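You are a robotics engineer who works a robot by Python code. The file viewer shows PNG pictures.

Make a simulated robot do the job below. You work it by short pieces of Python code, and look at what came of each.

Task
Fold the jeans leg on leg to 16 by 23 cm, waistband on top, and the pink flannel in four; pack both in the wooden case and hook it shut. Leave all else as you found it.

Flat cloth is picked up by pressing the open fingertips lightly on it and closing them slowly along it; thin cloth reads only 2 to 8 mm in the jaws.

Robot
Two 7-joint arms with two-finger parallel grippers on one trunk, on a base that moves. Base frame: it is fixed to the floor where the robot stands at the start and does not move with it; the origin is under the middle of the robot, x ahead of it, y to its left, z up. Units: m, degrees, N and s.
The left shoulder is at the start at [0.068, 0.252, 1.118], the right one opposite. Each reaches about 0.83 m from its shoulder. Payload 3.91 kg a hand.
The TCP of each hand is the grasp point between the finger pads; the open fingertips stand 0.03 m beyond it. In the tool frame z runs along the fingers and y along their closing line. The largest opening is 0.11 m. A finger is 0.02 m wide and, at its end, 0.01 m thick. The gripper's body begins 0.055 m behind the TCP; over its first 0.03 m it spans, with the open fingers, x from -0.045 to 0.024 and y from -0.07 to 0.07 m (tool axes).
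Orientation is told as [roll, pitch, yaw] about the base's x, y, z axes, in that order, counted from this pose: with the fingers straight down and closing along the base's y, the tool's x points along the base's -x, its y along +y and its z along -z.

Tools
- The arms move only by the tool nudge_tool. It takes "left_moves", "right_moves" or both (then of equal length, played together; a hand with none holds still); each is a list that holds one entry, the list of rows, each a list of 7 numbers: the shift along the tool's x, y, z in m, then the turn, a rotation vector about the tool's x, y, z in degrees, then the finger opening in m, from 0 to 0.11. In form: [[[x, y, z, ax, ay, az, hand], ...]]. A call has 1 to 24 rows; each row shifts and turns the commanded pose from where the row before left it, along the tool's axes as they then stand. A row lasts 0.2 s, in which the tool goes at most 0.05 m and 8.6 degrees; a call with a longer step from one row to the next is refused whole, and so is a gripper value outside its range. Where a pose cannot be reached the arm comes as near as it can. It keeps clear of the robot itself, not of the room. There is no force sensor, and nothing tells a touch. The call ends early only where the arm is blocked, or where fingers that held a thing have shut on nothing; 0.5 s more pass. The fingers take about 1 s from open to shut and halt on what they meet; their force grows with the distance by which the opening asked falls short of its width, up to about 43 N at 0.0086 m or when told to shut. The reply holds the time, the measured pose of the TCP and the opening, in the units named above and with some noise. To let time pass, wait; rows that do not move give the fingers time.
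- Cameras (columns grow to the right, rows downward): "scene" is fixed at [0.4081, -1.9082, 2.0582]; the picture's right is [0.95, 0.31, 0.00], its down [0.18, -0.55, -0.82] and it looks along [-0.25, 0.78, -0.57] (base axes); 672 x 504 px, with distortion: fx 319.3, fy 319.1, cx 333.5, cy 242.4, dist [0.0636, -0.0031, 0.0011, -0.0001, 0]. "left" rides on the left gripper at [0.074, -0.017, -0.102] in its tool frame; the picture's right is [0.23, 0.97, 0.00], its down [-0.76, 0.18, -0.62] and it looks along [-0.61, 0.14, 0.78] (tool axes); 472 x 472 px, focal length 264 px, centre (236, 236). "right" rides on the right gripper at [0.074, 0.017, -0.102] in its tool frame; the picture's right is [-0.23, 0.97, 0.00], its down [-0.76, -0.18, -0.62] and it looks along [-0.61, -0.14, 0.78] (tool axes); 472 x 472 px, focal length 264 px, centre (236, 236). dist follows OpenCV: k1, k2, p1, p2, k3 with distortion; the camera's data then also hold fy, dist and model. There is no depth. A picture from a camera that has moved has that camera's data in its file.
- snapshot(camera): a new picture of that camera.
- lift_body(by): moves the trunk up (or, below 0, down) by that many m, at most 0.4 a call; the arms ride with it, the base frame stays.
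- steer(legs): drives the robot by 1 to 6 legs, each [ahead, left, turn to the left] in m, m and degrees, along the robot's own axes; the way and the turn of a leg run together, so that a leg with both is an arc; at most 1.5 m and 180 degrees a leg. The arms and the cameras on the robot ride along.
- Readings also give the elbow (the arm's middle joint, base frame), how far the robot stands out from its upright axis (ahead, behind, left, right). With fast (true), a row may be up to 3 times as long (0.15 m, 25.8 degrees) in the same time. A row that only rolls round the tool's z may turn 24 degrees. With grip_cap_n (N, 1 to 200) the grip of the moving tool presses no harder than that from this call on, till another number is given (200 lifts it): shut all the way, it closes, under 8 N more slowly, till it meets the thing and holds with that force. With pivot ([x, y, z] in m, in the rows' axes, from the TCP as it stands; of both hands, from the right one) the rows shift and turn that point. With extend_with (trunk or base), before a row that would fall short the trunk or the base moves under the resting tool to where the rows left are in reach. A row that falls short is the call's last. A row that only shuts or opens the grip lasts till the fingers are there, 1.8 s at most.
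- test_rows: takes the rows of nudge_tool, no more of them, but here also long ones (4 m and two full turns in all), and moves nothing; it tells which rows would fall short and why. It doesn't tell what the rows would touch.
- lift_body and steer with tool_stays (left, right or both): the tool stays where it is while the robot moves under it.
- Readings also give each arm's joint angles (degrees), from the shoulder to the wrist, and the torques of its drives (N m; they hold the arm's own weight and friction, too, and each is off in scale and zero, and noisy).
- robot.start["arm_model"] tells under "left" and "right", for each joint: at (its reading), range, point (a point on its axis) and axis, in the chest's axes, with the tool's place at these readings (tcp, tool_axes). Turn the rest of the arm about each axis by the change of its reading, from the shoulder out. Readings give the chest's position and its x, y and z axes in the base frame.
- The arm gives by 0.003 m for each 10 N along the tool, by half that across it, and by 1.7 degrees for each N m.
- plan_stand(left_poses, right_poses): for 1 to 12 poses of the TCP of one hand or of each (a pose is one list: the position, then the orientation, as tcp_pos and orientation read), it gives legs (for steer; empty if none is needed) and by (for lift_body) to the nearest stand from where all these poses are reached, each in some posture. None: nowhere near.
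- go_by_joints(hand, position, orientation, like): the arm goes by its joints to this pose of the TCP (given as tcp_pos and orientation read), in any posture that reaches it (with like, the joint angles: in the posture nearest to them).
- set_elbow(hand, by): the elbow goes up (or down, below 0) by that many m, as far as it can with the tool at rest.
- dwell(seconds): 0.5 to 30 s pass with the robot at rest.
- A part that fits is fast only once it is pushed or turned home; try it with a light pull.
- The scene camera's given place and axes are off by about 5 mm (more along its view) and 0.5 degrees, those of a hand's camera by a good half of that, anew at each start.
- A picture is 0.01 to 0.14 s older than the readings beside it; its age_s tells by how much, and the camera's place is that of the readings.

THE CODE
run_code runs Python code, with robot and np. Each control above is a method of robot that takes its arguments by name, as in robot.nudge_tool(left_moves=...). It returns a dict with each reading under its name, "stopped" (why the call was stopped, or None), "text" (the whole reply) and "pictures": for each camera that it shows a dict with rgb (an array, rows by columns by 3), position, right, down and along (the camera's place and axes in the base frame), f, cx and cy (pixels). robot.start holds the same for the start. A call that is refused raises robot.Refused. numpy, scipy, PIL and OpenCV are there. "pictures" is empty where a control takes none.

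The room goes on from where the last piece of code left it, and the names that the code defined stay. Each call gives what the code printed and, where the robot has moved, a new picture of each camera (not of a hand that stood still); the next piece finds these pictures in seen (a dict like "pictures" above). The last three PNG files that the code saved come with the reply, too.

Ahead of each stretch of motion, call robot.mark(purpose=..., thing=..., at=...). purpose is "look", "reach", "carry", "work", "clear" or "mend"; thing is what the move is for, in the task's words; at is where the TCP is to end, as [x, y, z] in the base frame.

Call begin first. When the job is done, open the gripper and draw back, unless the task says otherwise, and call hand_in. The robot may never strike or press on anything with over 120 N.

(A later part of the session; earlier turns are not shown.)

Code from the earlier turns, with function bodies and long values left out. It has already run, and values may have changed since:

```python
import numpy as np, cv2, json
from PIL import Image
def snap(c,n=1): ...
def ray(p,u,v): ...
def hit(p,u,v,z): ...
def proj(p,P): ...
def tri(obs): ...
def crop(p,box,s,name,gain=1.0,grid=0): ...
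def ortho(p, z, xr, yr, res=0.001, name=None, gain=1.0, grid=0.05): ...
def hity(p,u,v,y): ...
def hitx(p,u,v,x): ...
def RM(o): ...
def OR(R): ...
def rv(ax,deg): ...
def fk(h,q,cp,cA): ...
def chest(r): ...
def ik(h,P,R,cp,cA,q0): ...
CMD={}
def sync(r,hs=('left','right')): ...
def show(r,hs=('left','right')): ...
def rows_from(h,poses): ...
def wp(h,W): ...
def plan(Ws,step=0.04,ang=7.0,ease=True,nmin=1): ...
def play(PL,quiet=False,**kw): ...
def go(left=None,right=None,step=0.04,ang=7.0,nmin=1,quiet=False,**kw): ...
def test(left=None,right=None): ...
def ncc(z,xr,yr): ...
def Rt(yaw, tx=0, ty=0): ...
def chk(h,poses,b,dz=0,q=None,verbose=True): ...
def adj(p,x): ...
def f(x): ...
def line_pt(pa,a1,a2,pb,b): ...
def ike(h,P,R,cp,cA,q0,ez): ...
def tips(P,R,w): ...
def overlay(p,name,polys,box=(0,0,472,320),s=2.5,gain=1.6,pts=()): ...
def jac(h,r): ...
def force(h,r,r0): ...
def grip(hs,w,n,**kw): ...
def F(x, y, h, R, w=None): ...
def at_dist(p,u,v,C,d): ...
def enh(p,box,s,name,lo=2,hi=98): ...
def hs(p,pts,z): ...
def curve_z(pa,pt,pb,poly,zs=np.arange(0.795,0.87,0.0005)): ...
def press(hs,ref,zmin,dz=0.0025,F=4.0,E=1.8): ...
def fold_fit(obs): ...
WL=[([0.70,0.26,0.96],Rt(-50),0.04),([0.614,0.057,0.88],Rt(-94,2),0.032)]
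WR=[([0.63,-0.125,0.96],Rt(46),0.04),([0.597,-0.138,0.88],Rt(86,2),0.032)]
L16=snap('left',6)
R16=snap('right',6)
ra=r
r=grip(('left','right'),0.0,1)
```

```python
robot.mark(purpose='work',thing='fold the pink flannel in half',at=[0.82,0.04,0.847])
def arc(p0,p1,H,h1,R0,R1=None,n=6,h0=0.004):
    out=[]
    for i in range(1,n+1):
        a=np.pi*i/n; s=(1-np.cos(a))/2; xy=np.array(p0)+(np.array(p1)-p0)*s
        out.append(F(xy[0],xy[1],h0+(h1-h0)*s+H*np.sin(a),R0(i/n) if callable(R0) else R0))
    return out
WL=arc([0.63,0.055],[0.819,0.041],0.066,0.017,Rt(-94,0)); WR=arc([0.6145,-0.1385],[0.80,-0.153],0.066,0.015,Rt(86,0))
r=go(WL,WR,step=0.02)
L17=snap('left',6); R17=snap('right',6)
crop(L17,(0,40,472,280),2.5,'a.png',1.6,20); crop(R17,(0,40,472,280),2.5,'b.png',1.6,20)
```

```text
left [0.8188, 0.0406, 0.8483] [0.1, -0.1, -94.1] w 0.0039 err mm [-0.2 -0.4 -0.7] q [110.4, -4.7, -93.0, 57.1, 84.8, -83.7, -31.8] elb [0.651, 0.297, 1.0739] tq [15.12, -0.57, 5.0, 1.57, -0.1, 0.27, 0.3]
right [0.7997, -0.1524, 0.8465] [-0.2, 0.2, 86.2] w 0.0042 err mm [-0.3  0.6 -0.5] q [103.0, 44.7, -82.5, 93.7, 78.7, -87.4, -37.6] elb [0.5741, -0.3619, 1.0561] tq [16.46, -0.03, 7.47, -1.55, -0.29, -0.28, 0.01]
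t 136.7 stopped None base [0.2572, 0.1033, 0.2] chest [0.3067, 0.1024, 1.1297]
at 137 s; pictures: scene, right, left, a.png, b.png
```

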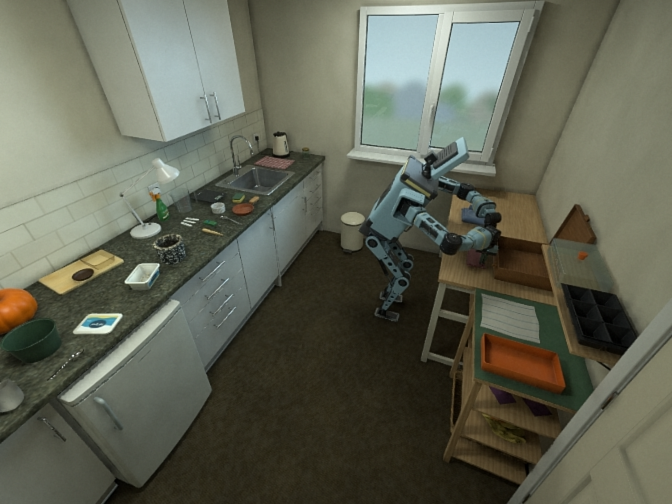

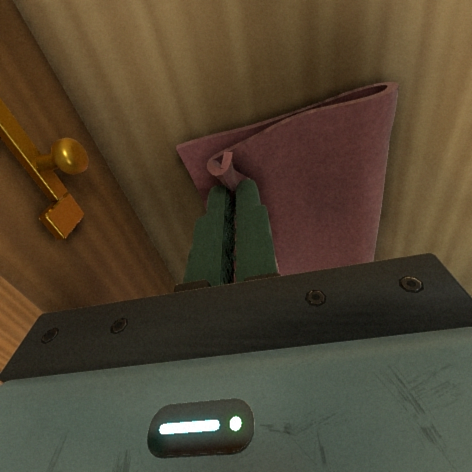

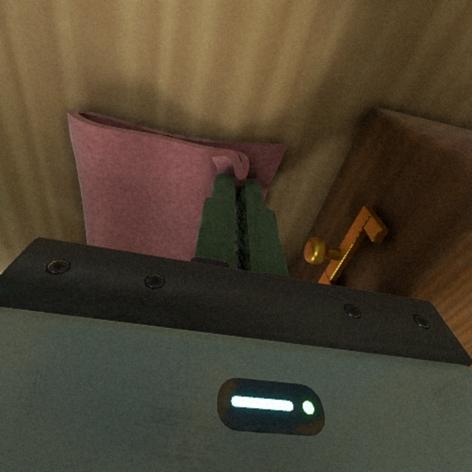

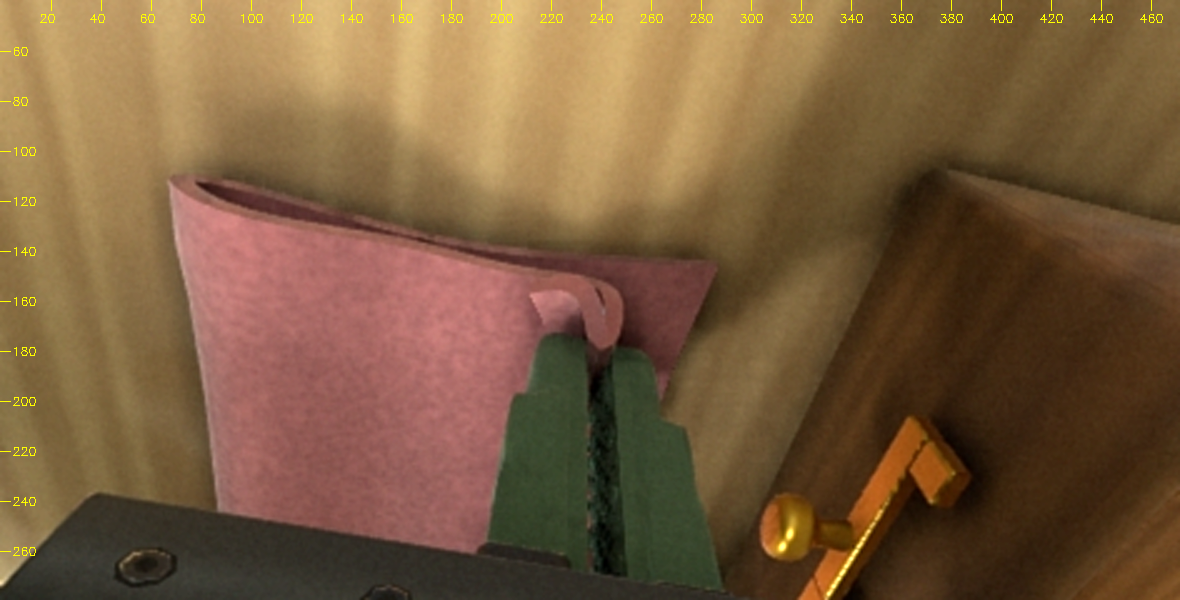

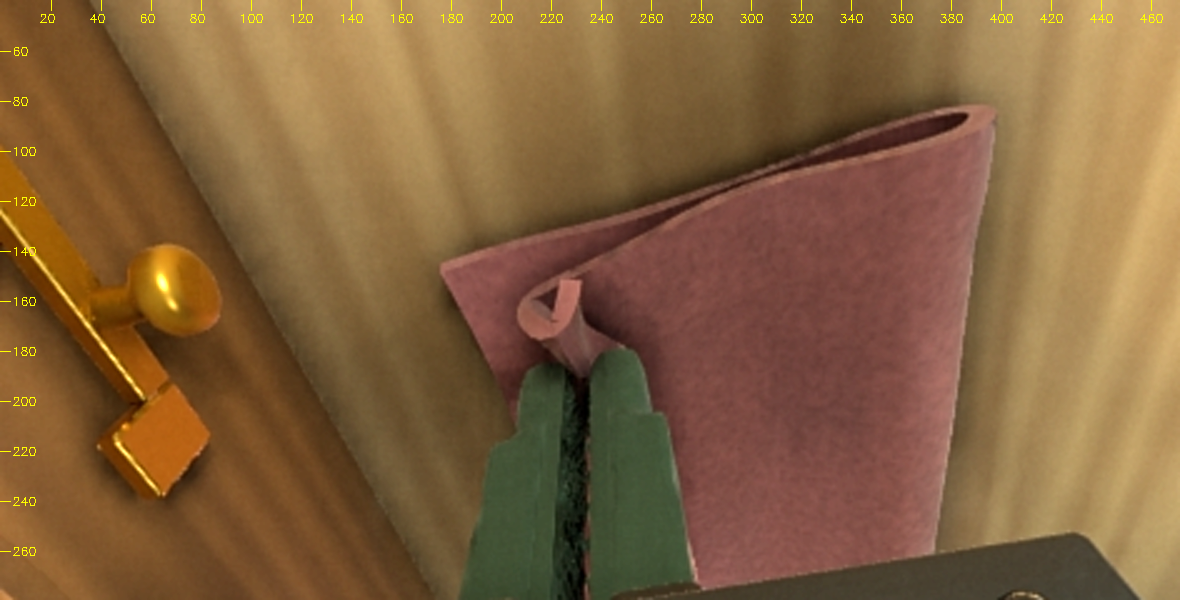

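```python
L17=snap('left',10); R17=snap('right',10)
robot.mark(purpose='clear',thing='pink flannel, folded in half',at=[0.80,0.04,0.90])
r=go([F(0.812,0.041,0.02,Rt(-94,0),0.022)],[F(0.794,-0.153,0.018,Rt(86,0),0.022)],nmin=3,quiet=True)
r=go([F(0.812,0.041,0.05,Rt(-94,0),0.028),F(0.80,0.045,0.075,Rt(-90,0),0.035)],[F(0.794,-0.153,0.05,Rt(86,0),0.028),F(0.78,-0.16,0.075,Rt(84,0),0.035)],step=0.02)
L18=snap('left',6); R18=snap('right',6)
crop(L18,(0,40,472,280),2.5,'a.png',1.6,20); crop(R18,(0,40,472,280),2.5,'b.png',1.6,20)
```

```text
left [0.8003, 0.0451, 0.9058] [0.2, -0.3, -89.9] w 0.0336 err mm [ 0.3  0.1 -1.2] q [114.7, -0.9, -89.1, 67.1, 86.3, -89.1, -22.0] elb [0.656, 0.3189, 1.1] tq [14.69, -0.79, 5.82, 0.91, 0.07, -0.01, 0.2]
right [0.7806, -0.1597, 0.9057] [0.1, -0.1, 84.1] w 0.0336 err mm [ 0.6  0.3 -1.3] q [106.8, 48.5, -78.7, 100.3, 83.2, -94.0, -33.2] elb [0.564, -0.379, 1.078] tq [17.1, -0.05, 7.96, -1.27, -0.16, -0.34, 0.03]
t 139.3 stopped None base [0.2572, 0.1033, 0.2] chest [0.3071, 0.1023, 1.1296]
at 139 s; pictures: scene, right, left, a.png, b.png
```

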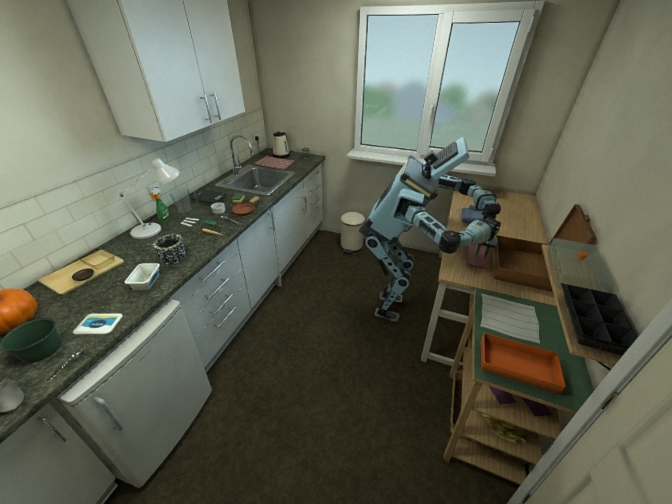

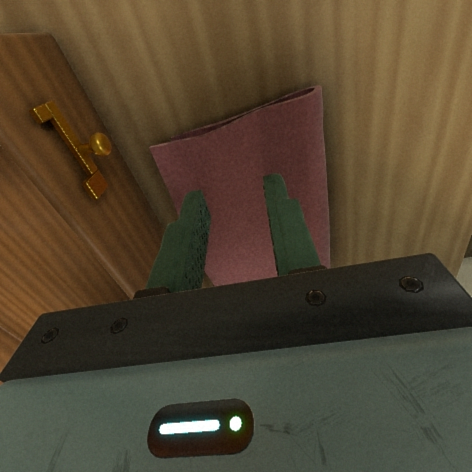

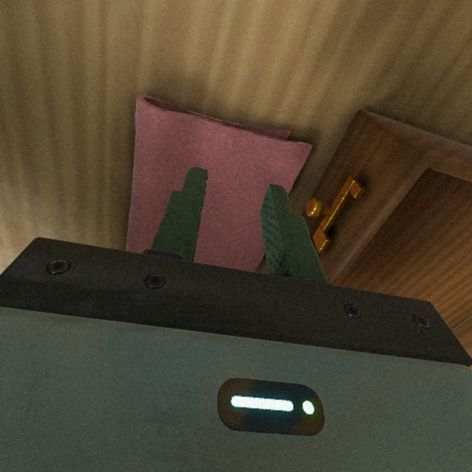

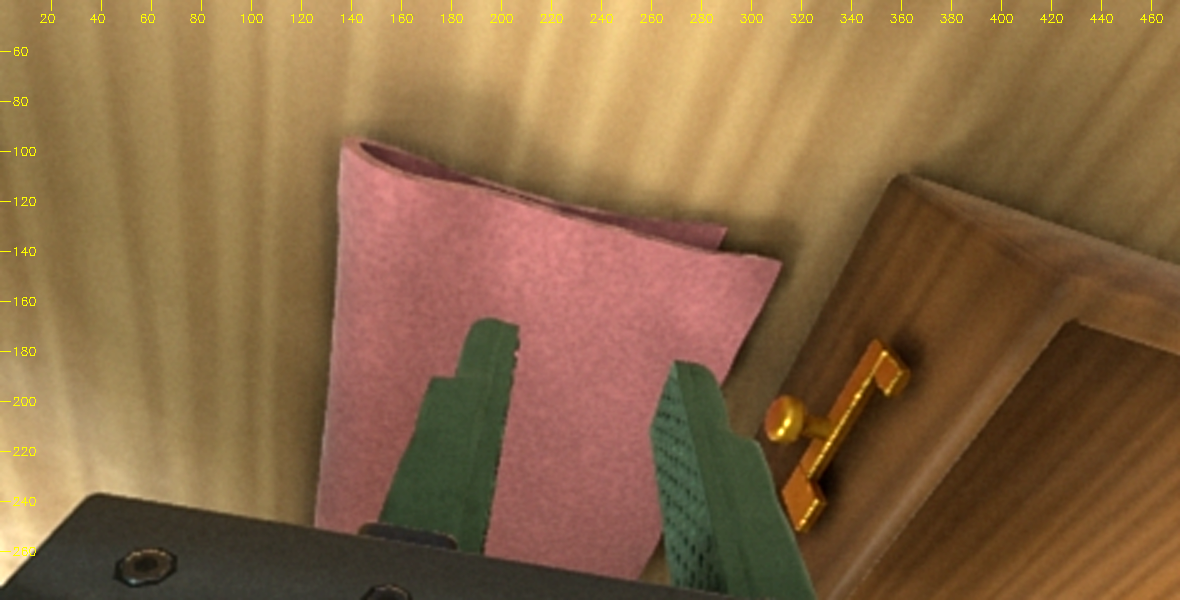

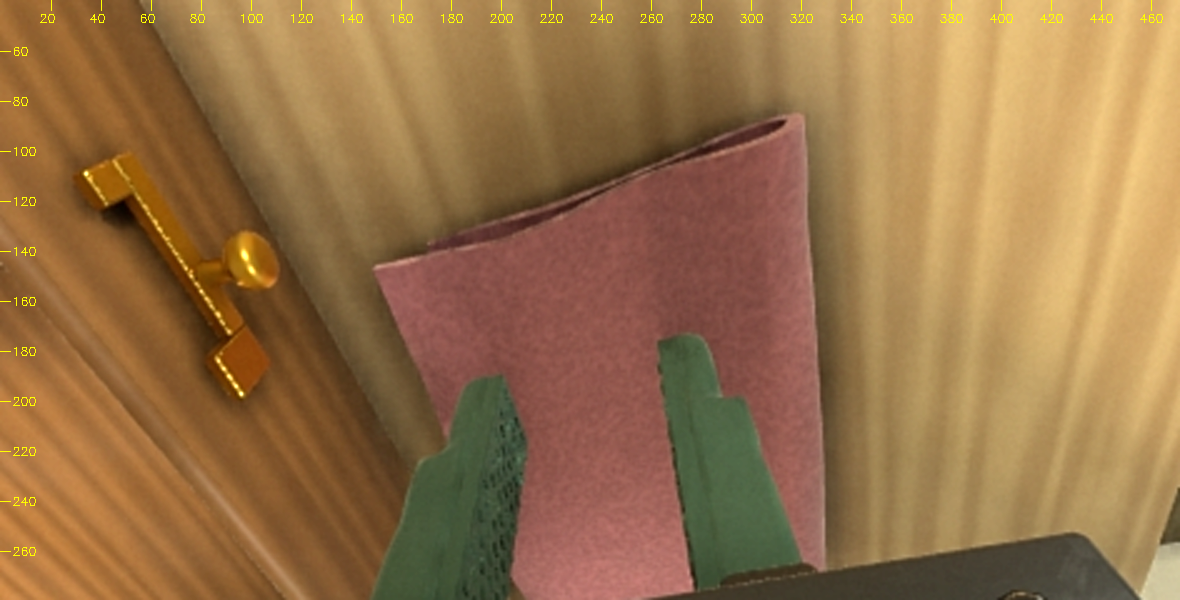

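```python
print('L: fold',hs(L18,[(136,97),(126,250)],0.81),'lower corner',hs(L18,[(290,130)],0.805),'upper corner',hs(L18,[(312,144)],0.809))
print('R: fold',hs(R18,[(321,86),(330,265)],0.808),'lower corner',hs(R18,[(171,137)],0.803),'upper corner',hs(R18,[(149,146)],0.807))
L18=snap('left',10); R18=snap('right',10)
crop(L17,(290,190,400,290),9,'a.png',1.7,10); crop(L18,(295,165,375,260),10,'b.png',1.7,10)
A=np.hstack([cv2.resize(R17['rgb'][90:250,0:100],None,fx=6,fy=6,interpolation=cv2.INTER_CUBIC),cv2.resize(R18['rgb'][70:230,20:120],None,fx=6,fy=6,interpolation=cv2.INTER_CUBIC)])
Image.fromarray(np.clip(A*1.5,0,255).astype(np.uint8)).save('c.png')
```

```text
L: fold [(0.727, 0.066), (0.716, -0.079)] lower corner [(0.837, 0.068)] upper corner [(0.856, 0.063)]
R: fold [(0.71, -0.182), (0.724, -0.009)] lower corner [(0.823, -0.184)] upper corner [(0.841, -0.184)]
at 139 s; pictures: a.png, b.png, c.png
```

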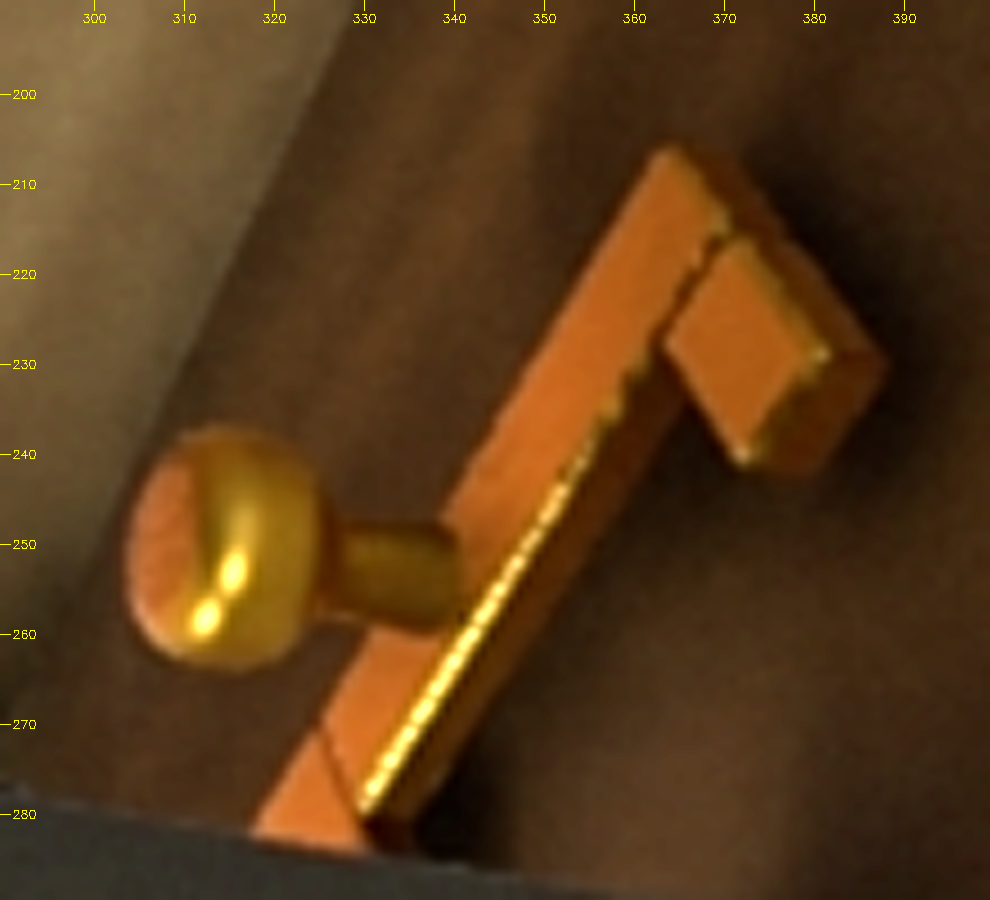

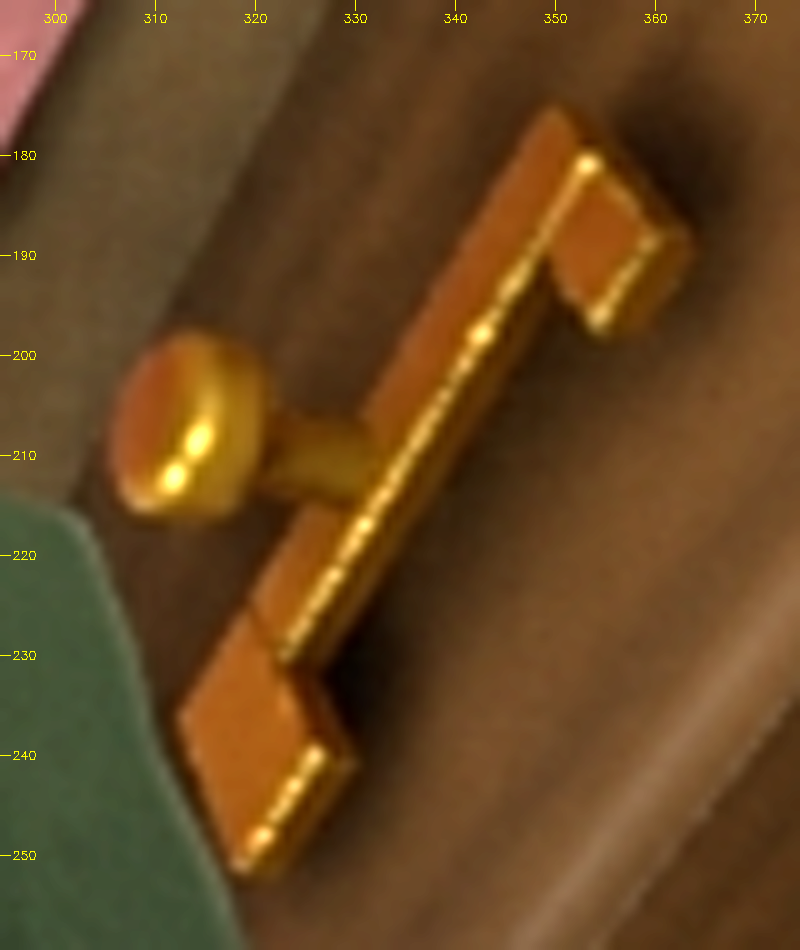

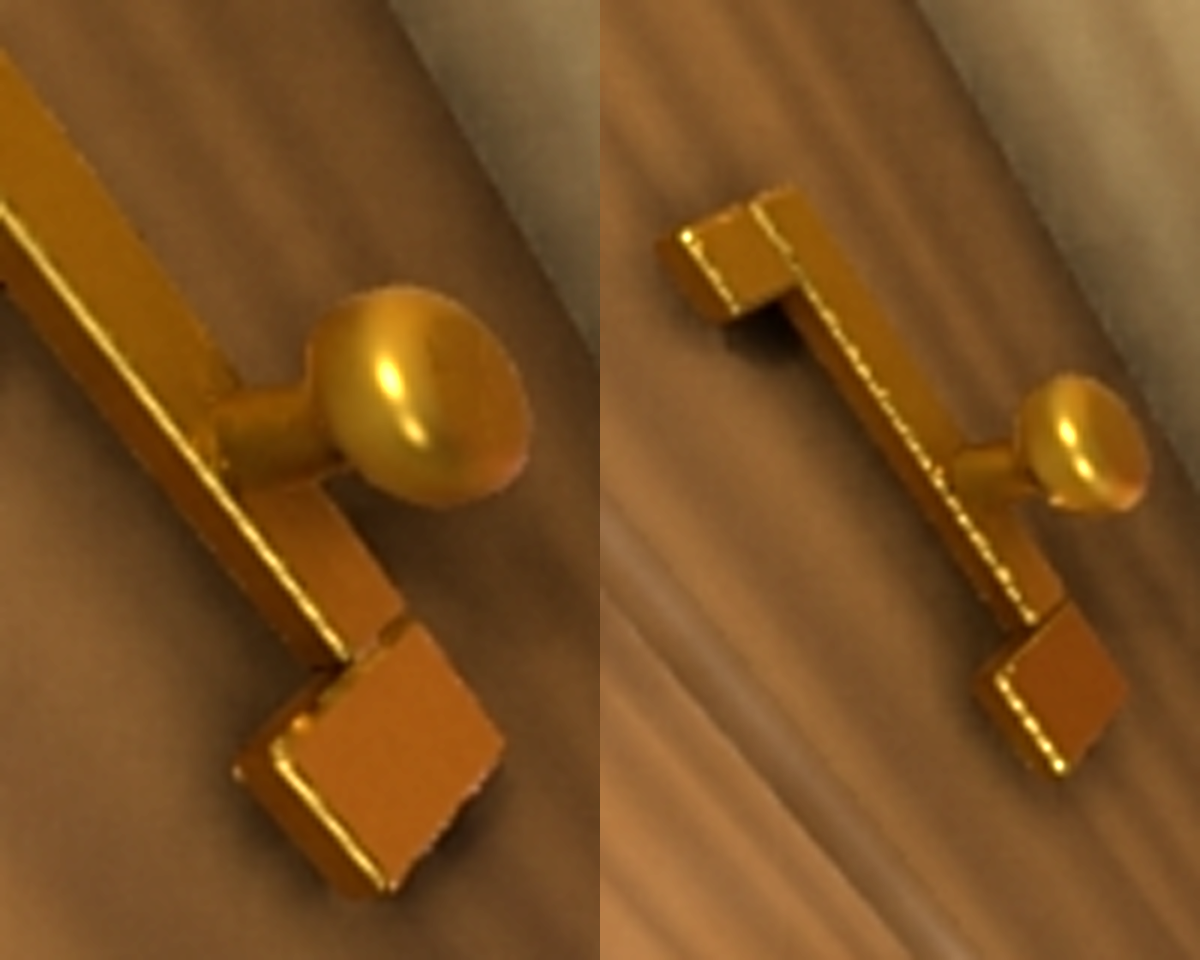

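```python
robot.mark(purpose='mend',thing='line up the hems of the pink flannel',at=[0.76,0.03,0.839])
r=go([([0.782,0.03,0.855],Rt(-94,0)),([0.78,0.03,0.8385],)],[([0.765,-0.14,0.853],Rt(86,0)),([0.764,-0.14,0.836],)],step=0.018,quiet=True)
r=go([([0.763,0.031,0.8385],)],[([0.747,-0.139,0.836],)],step=0.005)
L19=snap('left',6); R19=snap('right',6)
crop(L19,(0,40,472,280),2.5,'a.png',1.6,20); crop(R19,(0,40,472,280),2.5,'b.png',1.6,20)
```

```text
left [0.7637, 0.0304, 0.8397] [0.5, -0.2, -93.8] w 0.0336 err mm [ 0.7 -0.6  1.2] q [109.0, -1.4, -93.7, 72.4, 81.9, -83.6, -19.3] elb [0.652, 0.3172, 1.066] tq [11.07, -1.26, 4.13, 2.67, 0.43, -0.14, 0.27]
right [0.7477, -0.1382, 0.8371] [-0.3, 0.0, 85.8] w 0.0336 err mm [0.7 0.8 1.1] q [100.1, 48.7, -82.8, 106.2, 76.6, -86.9, -28.7] elb [0.556, -0.38, 1.0491] tq [12.85, 1.64, 6.28, -0.47, 0.19, -0.48, 0.04]
t 142.2 stopped None base [0.2573, 0.1033, 0.2] chest [0.3067, 0.1029, 1.1301]
at 142 s; pictures: scene, right, left, a.png, b.png
```

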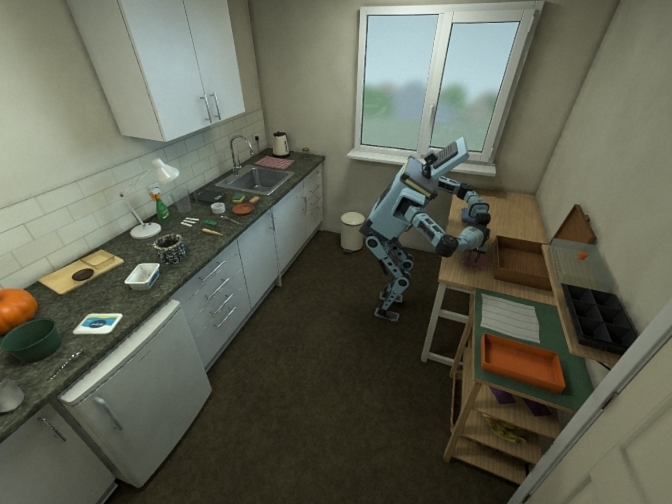

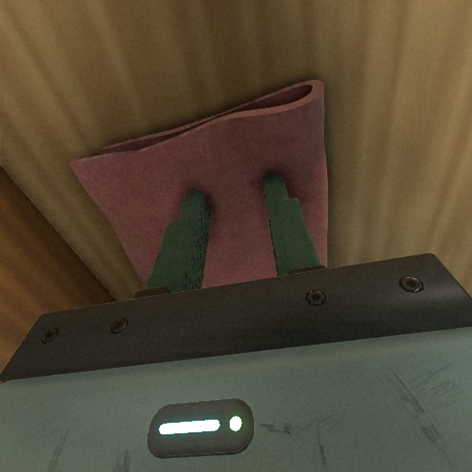

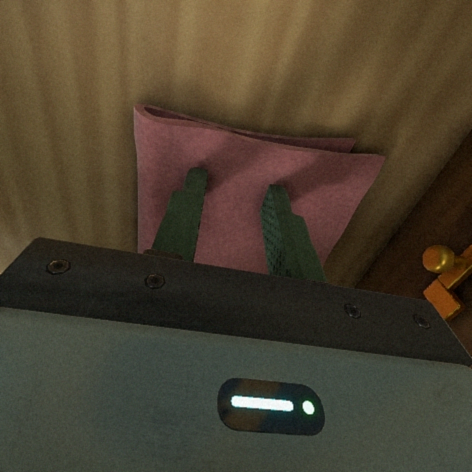

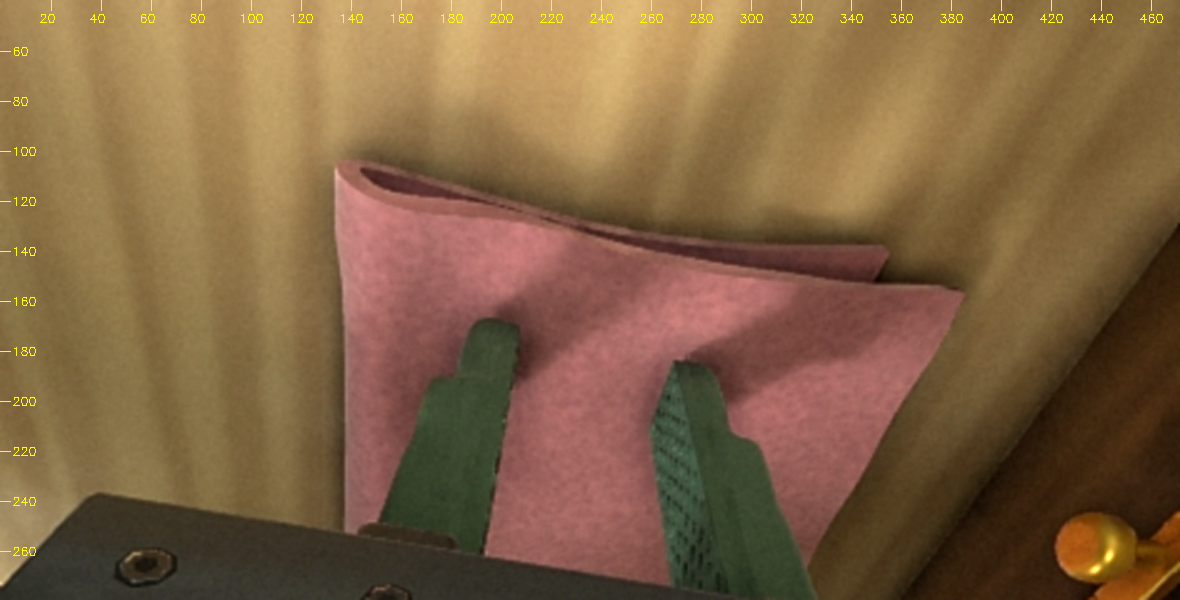

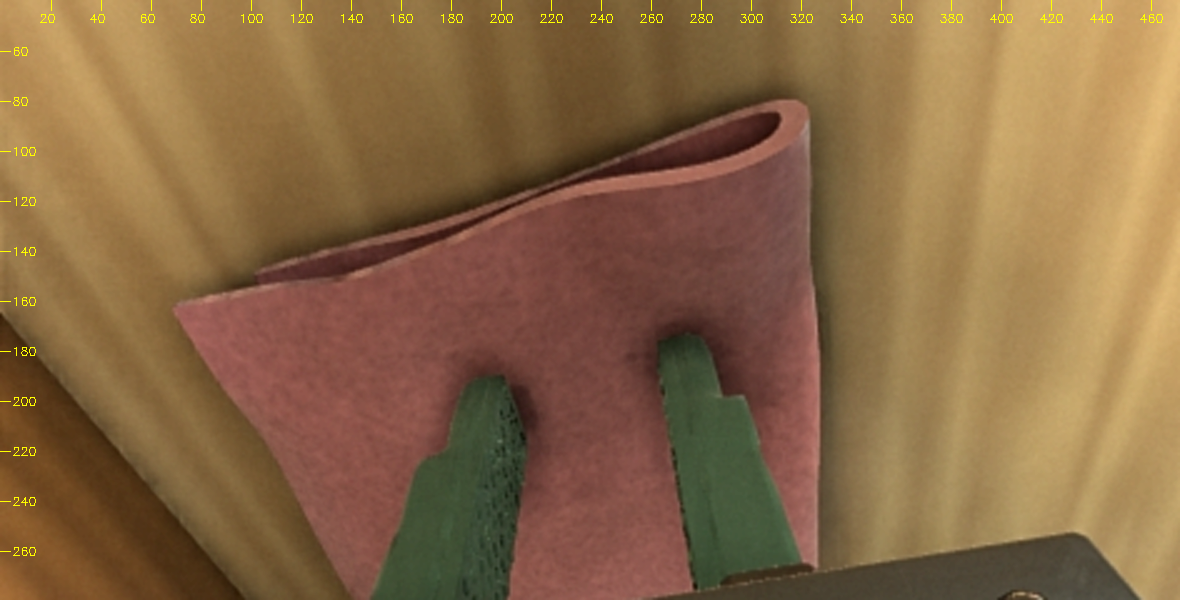

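```python
robot.mark(purpose='reach',thing='left end of the pink flannel',at=[0.768,0.042,0.885])
WL=[([0.763,0.035,0.875],),([0.755,0.25,0.97],Rt(-45),0.05),([0.745,0.44,1.03],Rt(0),0.06)]
WR=[([0.747,-0.138,0.872],),([0.755,-0.06,0.90],Rt(42),0.036),([0.768,0.042,0.885],Rt(-3,0,-1),0.036)]
test(WL,WR)
r=go(WL,WR,step=0.045)
L20=snap('left',8); R20=snap('right',8)
P,R,w=CMD['right']; overlay(R20,'a.png',tips(np.r_[P[:2],0.836],R,w),gain=1.5)
ortho(L20,0.825,(0.62,0.95),(0.25,0.65),0.0005,'b.png',1.6)
```

```text
every row is in reach
left [0.7453, 0.4406, 1.0285] [-0.2, 0.3, 0.0] w 0.0606 err mm [ 0.3  0.6 -1.5] q [125.1, 60.5, -82.1, 104.1, 97.2, -102.6, 44.6] elb [0.5119, 0.6299, 1.1481] tq [10.52, -1.38, 6.43, -0.04, -0.02, 0.2, 0.27]
right [0.768, 0.0421, 0.8839] [-1.1, 0.1, -3.1] w 0.0366 err mm [ 0.   0.1 -1.1] q [103.6, 19.5, -78.7, 92.2, 76.2, -97.8, 73.7] elb [0.6391, -0.2329, 1.045] tq [18.32, -1.86, 8.0, -0.5, -0.19, -0.2, 0.0]
t 146.0 stopped None base [0.2572, 0.1033, 0.2] chest [0.3069, 0.1026, 1.1301]
at 146 s; pictures: scene, right, left, a.png, b.png
```

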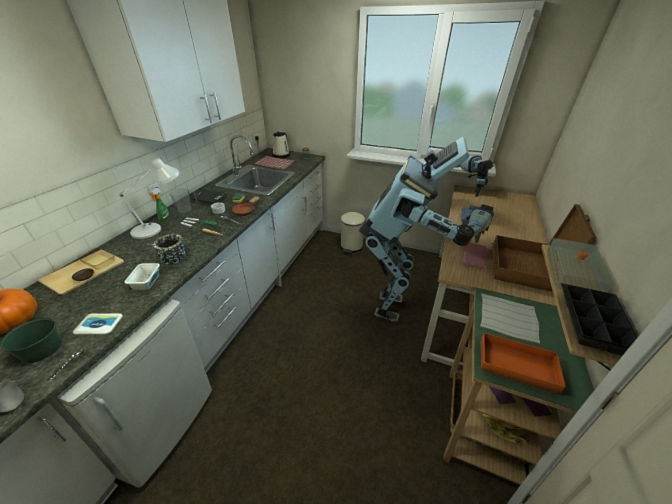

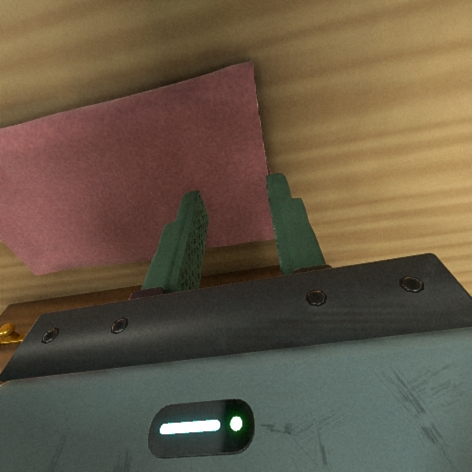

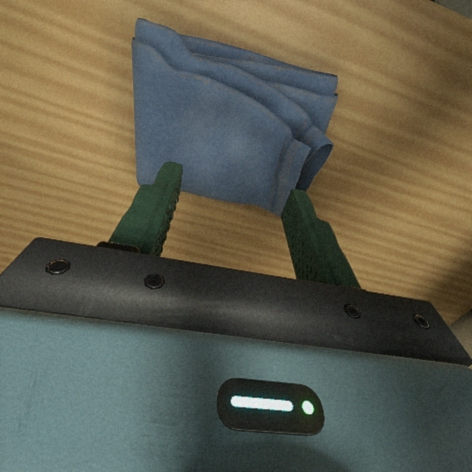

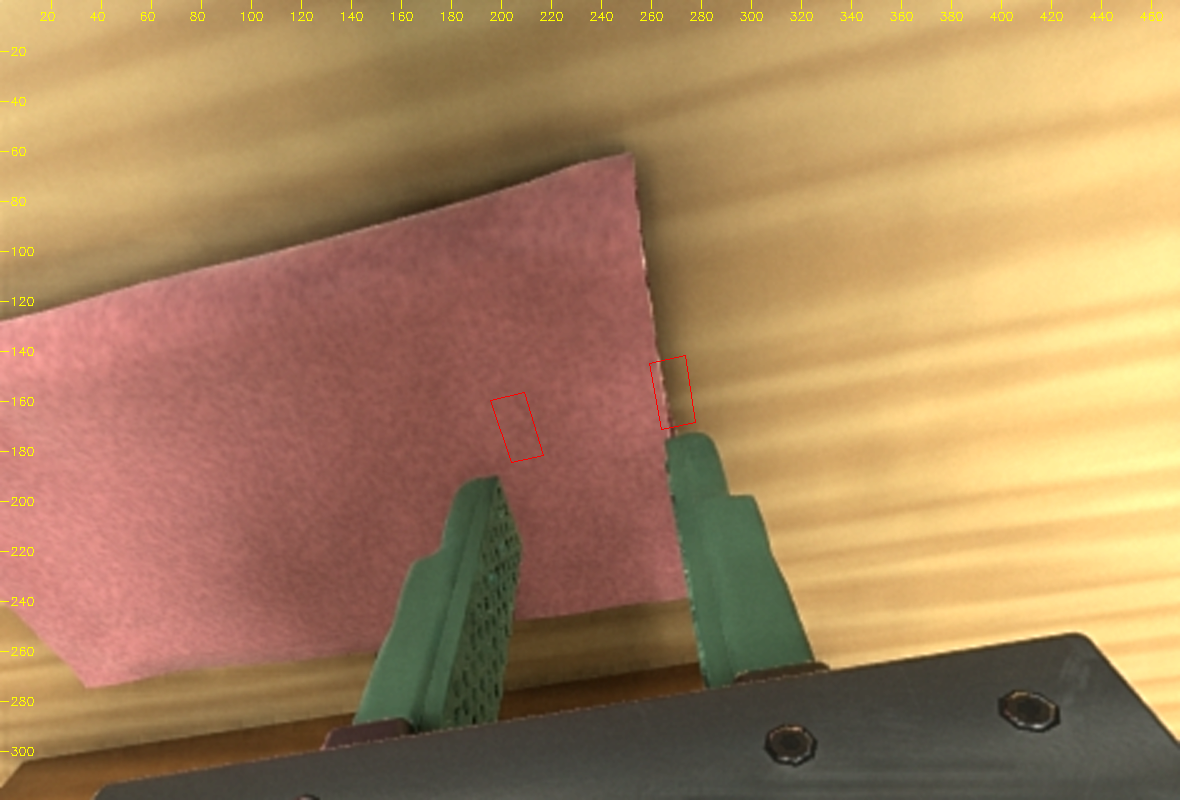

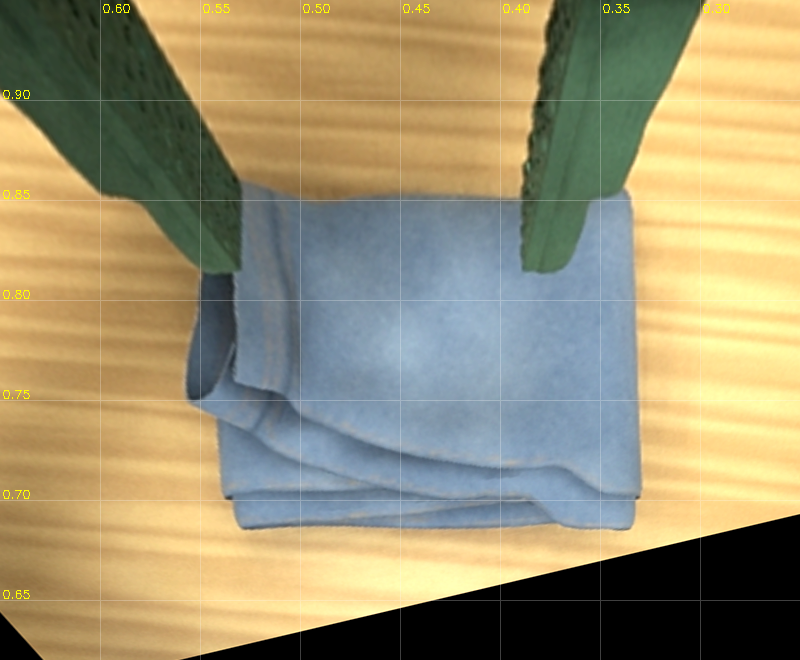

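```python
r=go(right=[([0.765,0.038,0.848],)],step=0.018,quiet=True); ra=r
r=go(right=[([0.765,0.038,0.8335],)],step=0.005,quiet=True); print(r['right_tcp_pos'],force('right',r,ra).round(1))
crop(snap('right',4),(130,90,340,260),5,'b.png',1.6)
robot.mark(purpose='work',thing='pinch the left end of the pink flannel',at=[0.765,0.025,0.837])
r=go(right=[([0.7645,0.025,0.8335],None,0.009)],nmin=7,quiet=True)
r=grip(('right',),0.0,1)
R21=snap('right',6); crop(R21,(0,40,400,280),3,'a.png',1.6,20)
```

```text
[0.7653, 0.0389, 0.8362] [1.5 0.4 6.6]
right [0.7648, 0.0266, 0.8363] [-0.6, -0.3, -2.9] w 0.0075 err mm [0.3 1.6 2.8] q [99.7, 22.4, -81.4, 93.3, 72.6, -92.7, 72.2] elb [0.6291, -0.2491, 1.0231] tq [13.98, -0.78, 5.0, -1.3, -0.27, -0.38, -0.05]
t 151.2 stopped None base [0.2573, 0.1033, 0.2] chest [0.3066, 0.1026, 1.1296]
at 151 s; pictures: scene, right, b.png, a.png
```

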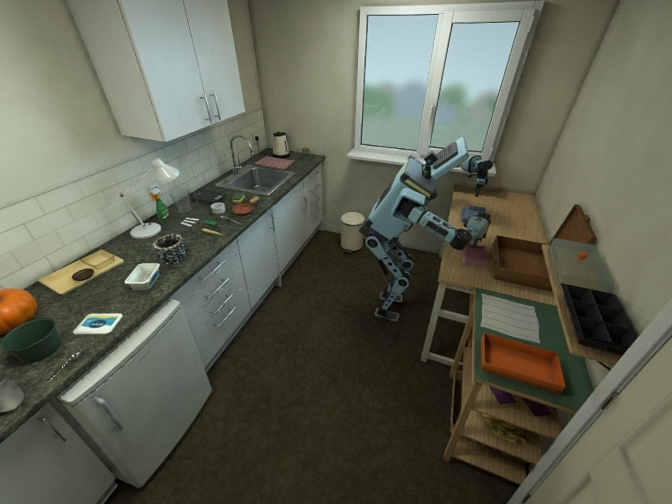

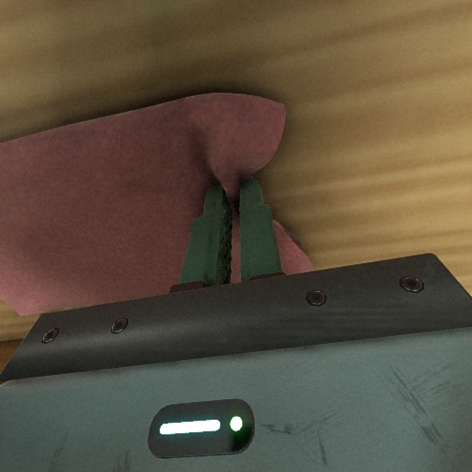

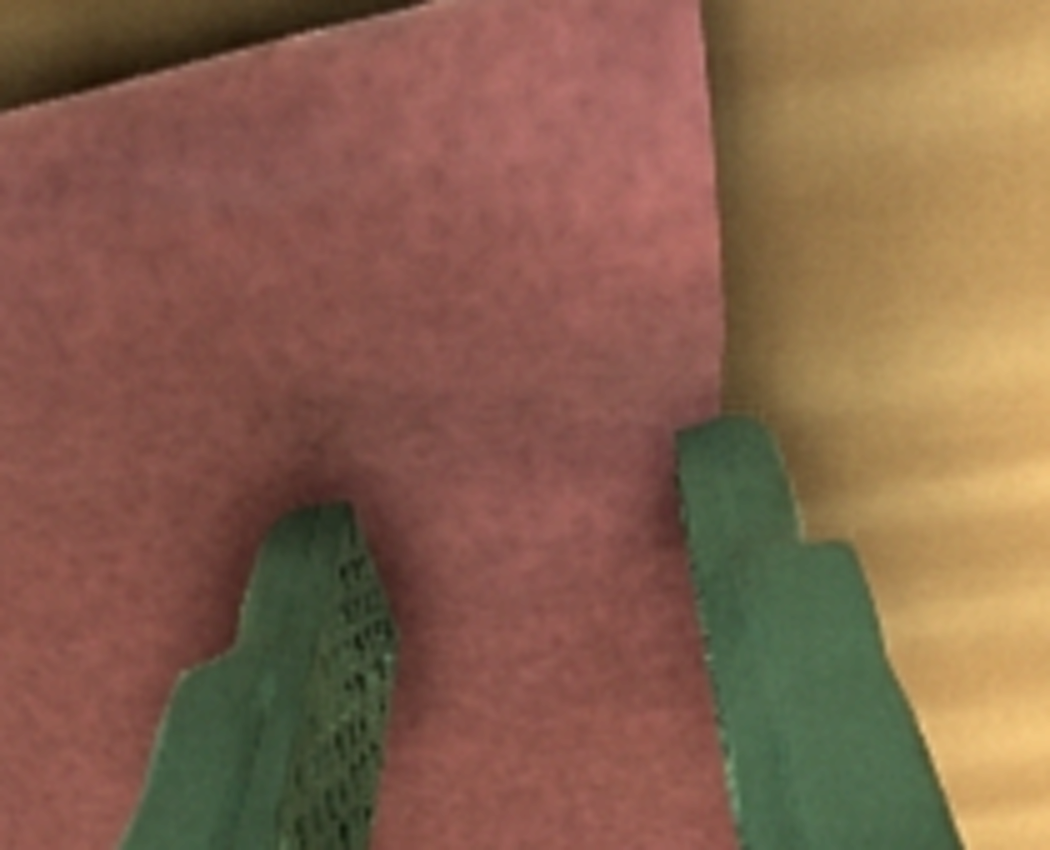

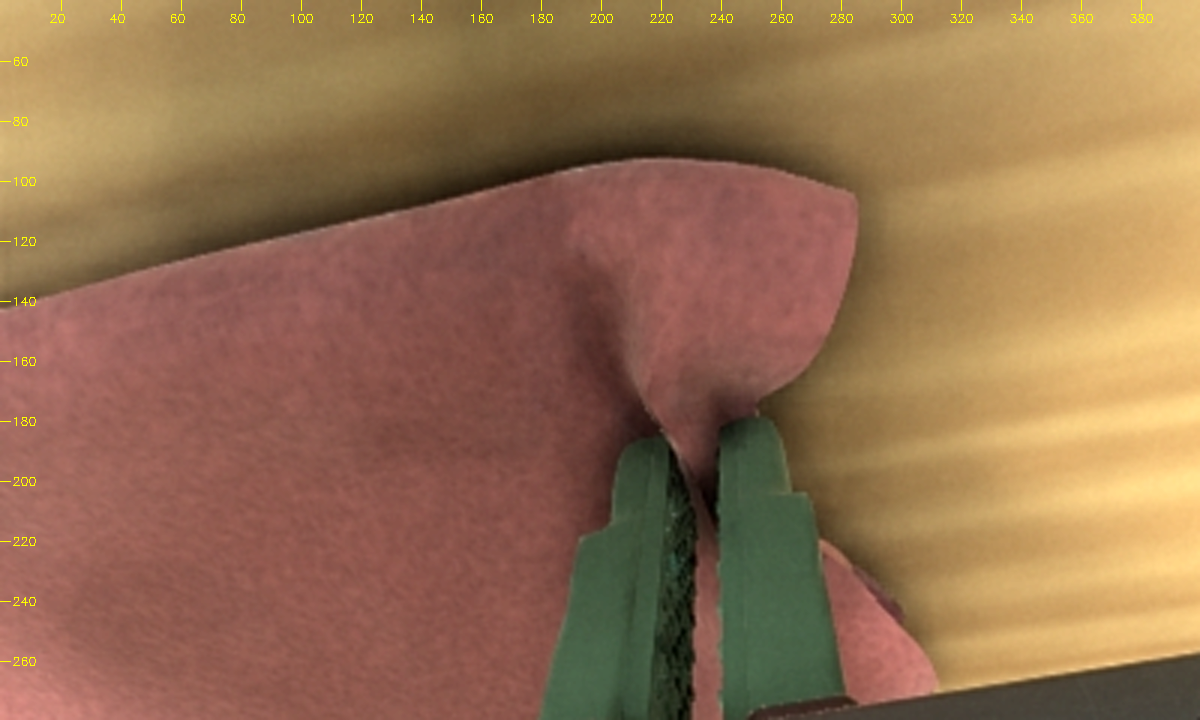

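```python
robot.mark(purpose='work',thing='fold the pink flannel in four',at=[0.754,-0.15,0.85])
WR=arc([0.765,0.026],[0.755,-0.13],0.058,0.026,lambda s:Rt(-3.5,0,36*s))
test(right=WR)
r=go(right=WR,step=0.02)
R22=snap('right',6); crop(R22,(0,0,472,280),2.5,'a.png',1.6,20)
ortho(R22,0.808,(0.65,0.90),(-0.25,0.05),0.0004,'b.png',1.5)
```

```text
every row is in reach
right [0.7545, -0.1486, 0.851] [36.0, 2.0, -2.9] w 0.0066 err mm [-0.5 -1.  -1.3] q [81.4, 58.6, -60.5, 100.0, 101.8, -69.5, 34.5] elb [0.49, -0.4199, 1.0131] tq [13.85, 5.19, 8.15, 0.43, 0.33, 0.15, 0.05]
t 154.3 stopped None base [0.2572, 0.1033, 0.2] chest [0.3074, 0.1026, 1.1285]
at 154 s; pictures: scene, right, a.png, b.png
```

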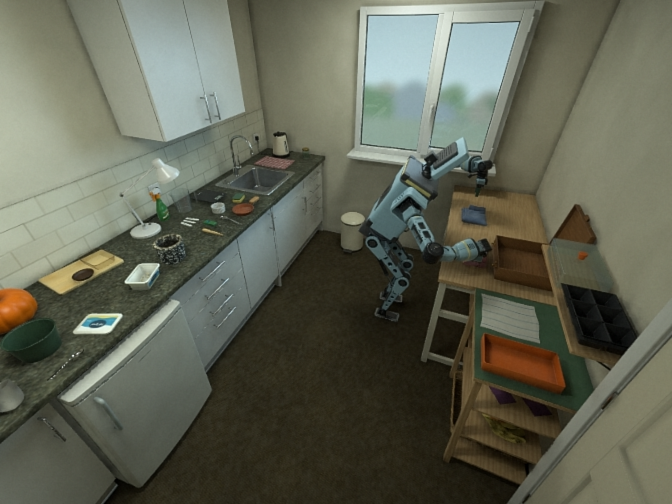

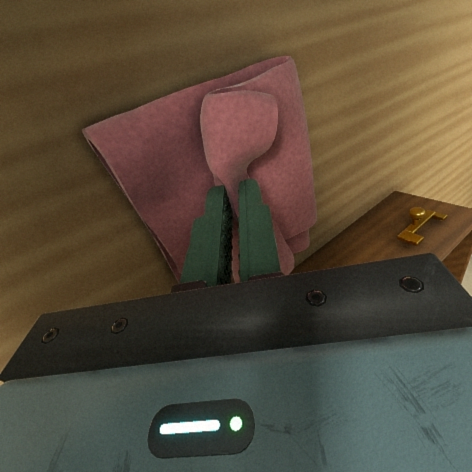

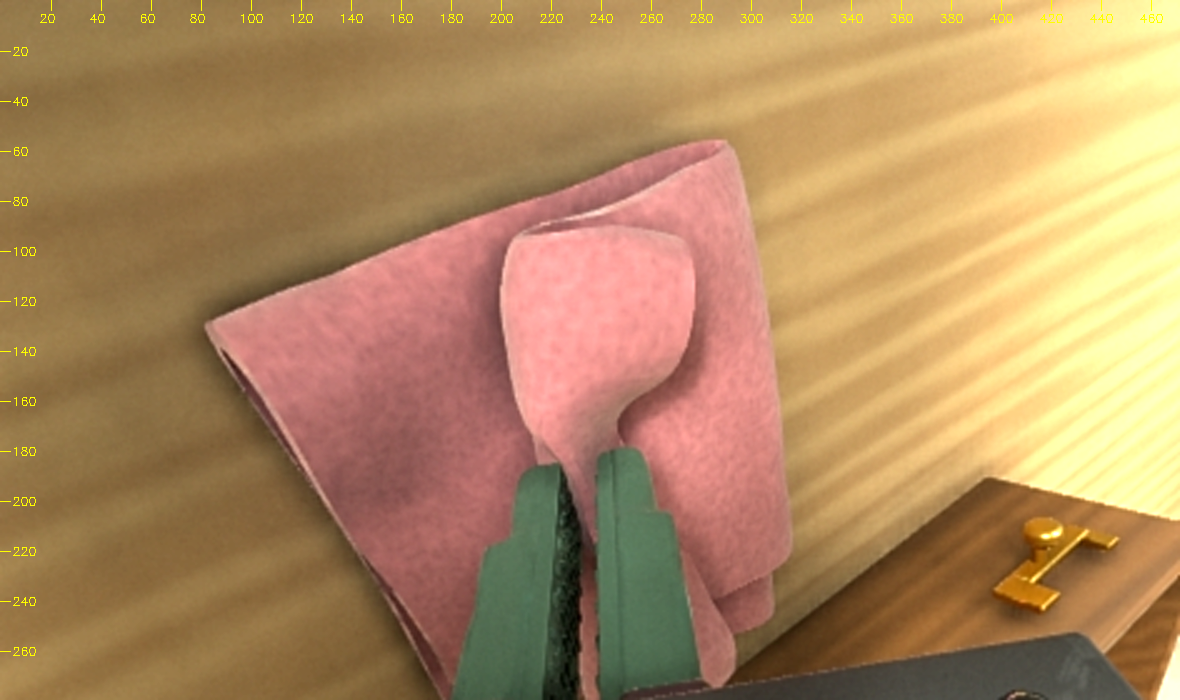

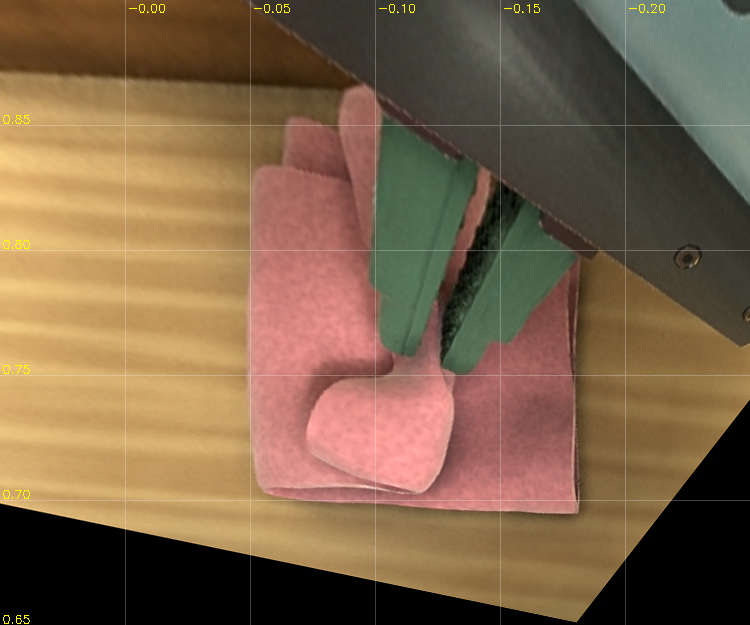

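```python
r=go(right=[F(0.753,-0.133,0.022,Rt(-3.5,0,36))],quiet=True)
robot.mark(purpose='clear',thing='pink flannel, folded in four',at=[0.755,-0.13,0.91])
play(plan({'right':[F(0.753,-0.136,0.03,Rt(-3.5,0,35),0.03)]},nmin=3),quiet=True)
r=go(right=[F(0.753,-0.16,0.055,Rt(-3.5,0,28),0.045),F(0.755,-0.135,0.08,Rt(-3.5,0,10),0.045)],step=0.02)
R23=snap('right',6); crop(R23,(0,0,472,280),2.5,'a.png',1.6,20)
ortho(R23,0.812,(0.65,0.90),(-0.25,0.05),0.0004,'b.png',1.5)
```

```text
right [0.7546, -0.1402, 0.9108] [10.1, 0.4, -3.6] w 0.0447 err mm [-0.4  0.  -0.7] q [97.7, 51.8, -67.2, 106.8, 85.8, -91.5, 55.9] elb [0.542, -0.3941, 1.0509] tq [15.4, 2.2, 7.84, -1.21, -0.02, -0.1, 0.01]
t 157.7 stopped None base [0.2572, 0.1033, 0.2] chest [0.3069, 0.1024, 1.1298]
at 158 s; pictures: scene, right, a.png, b.png
```

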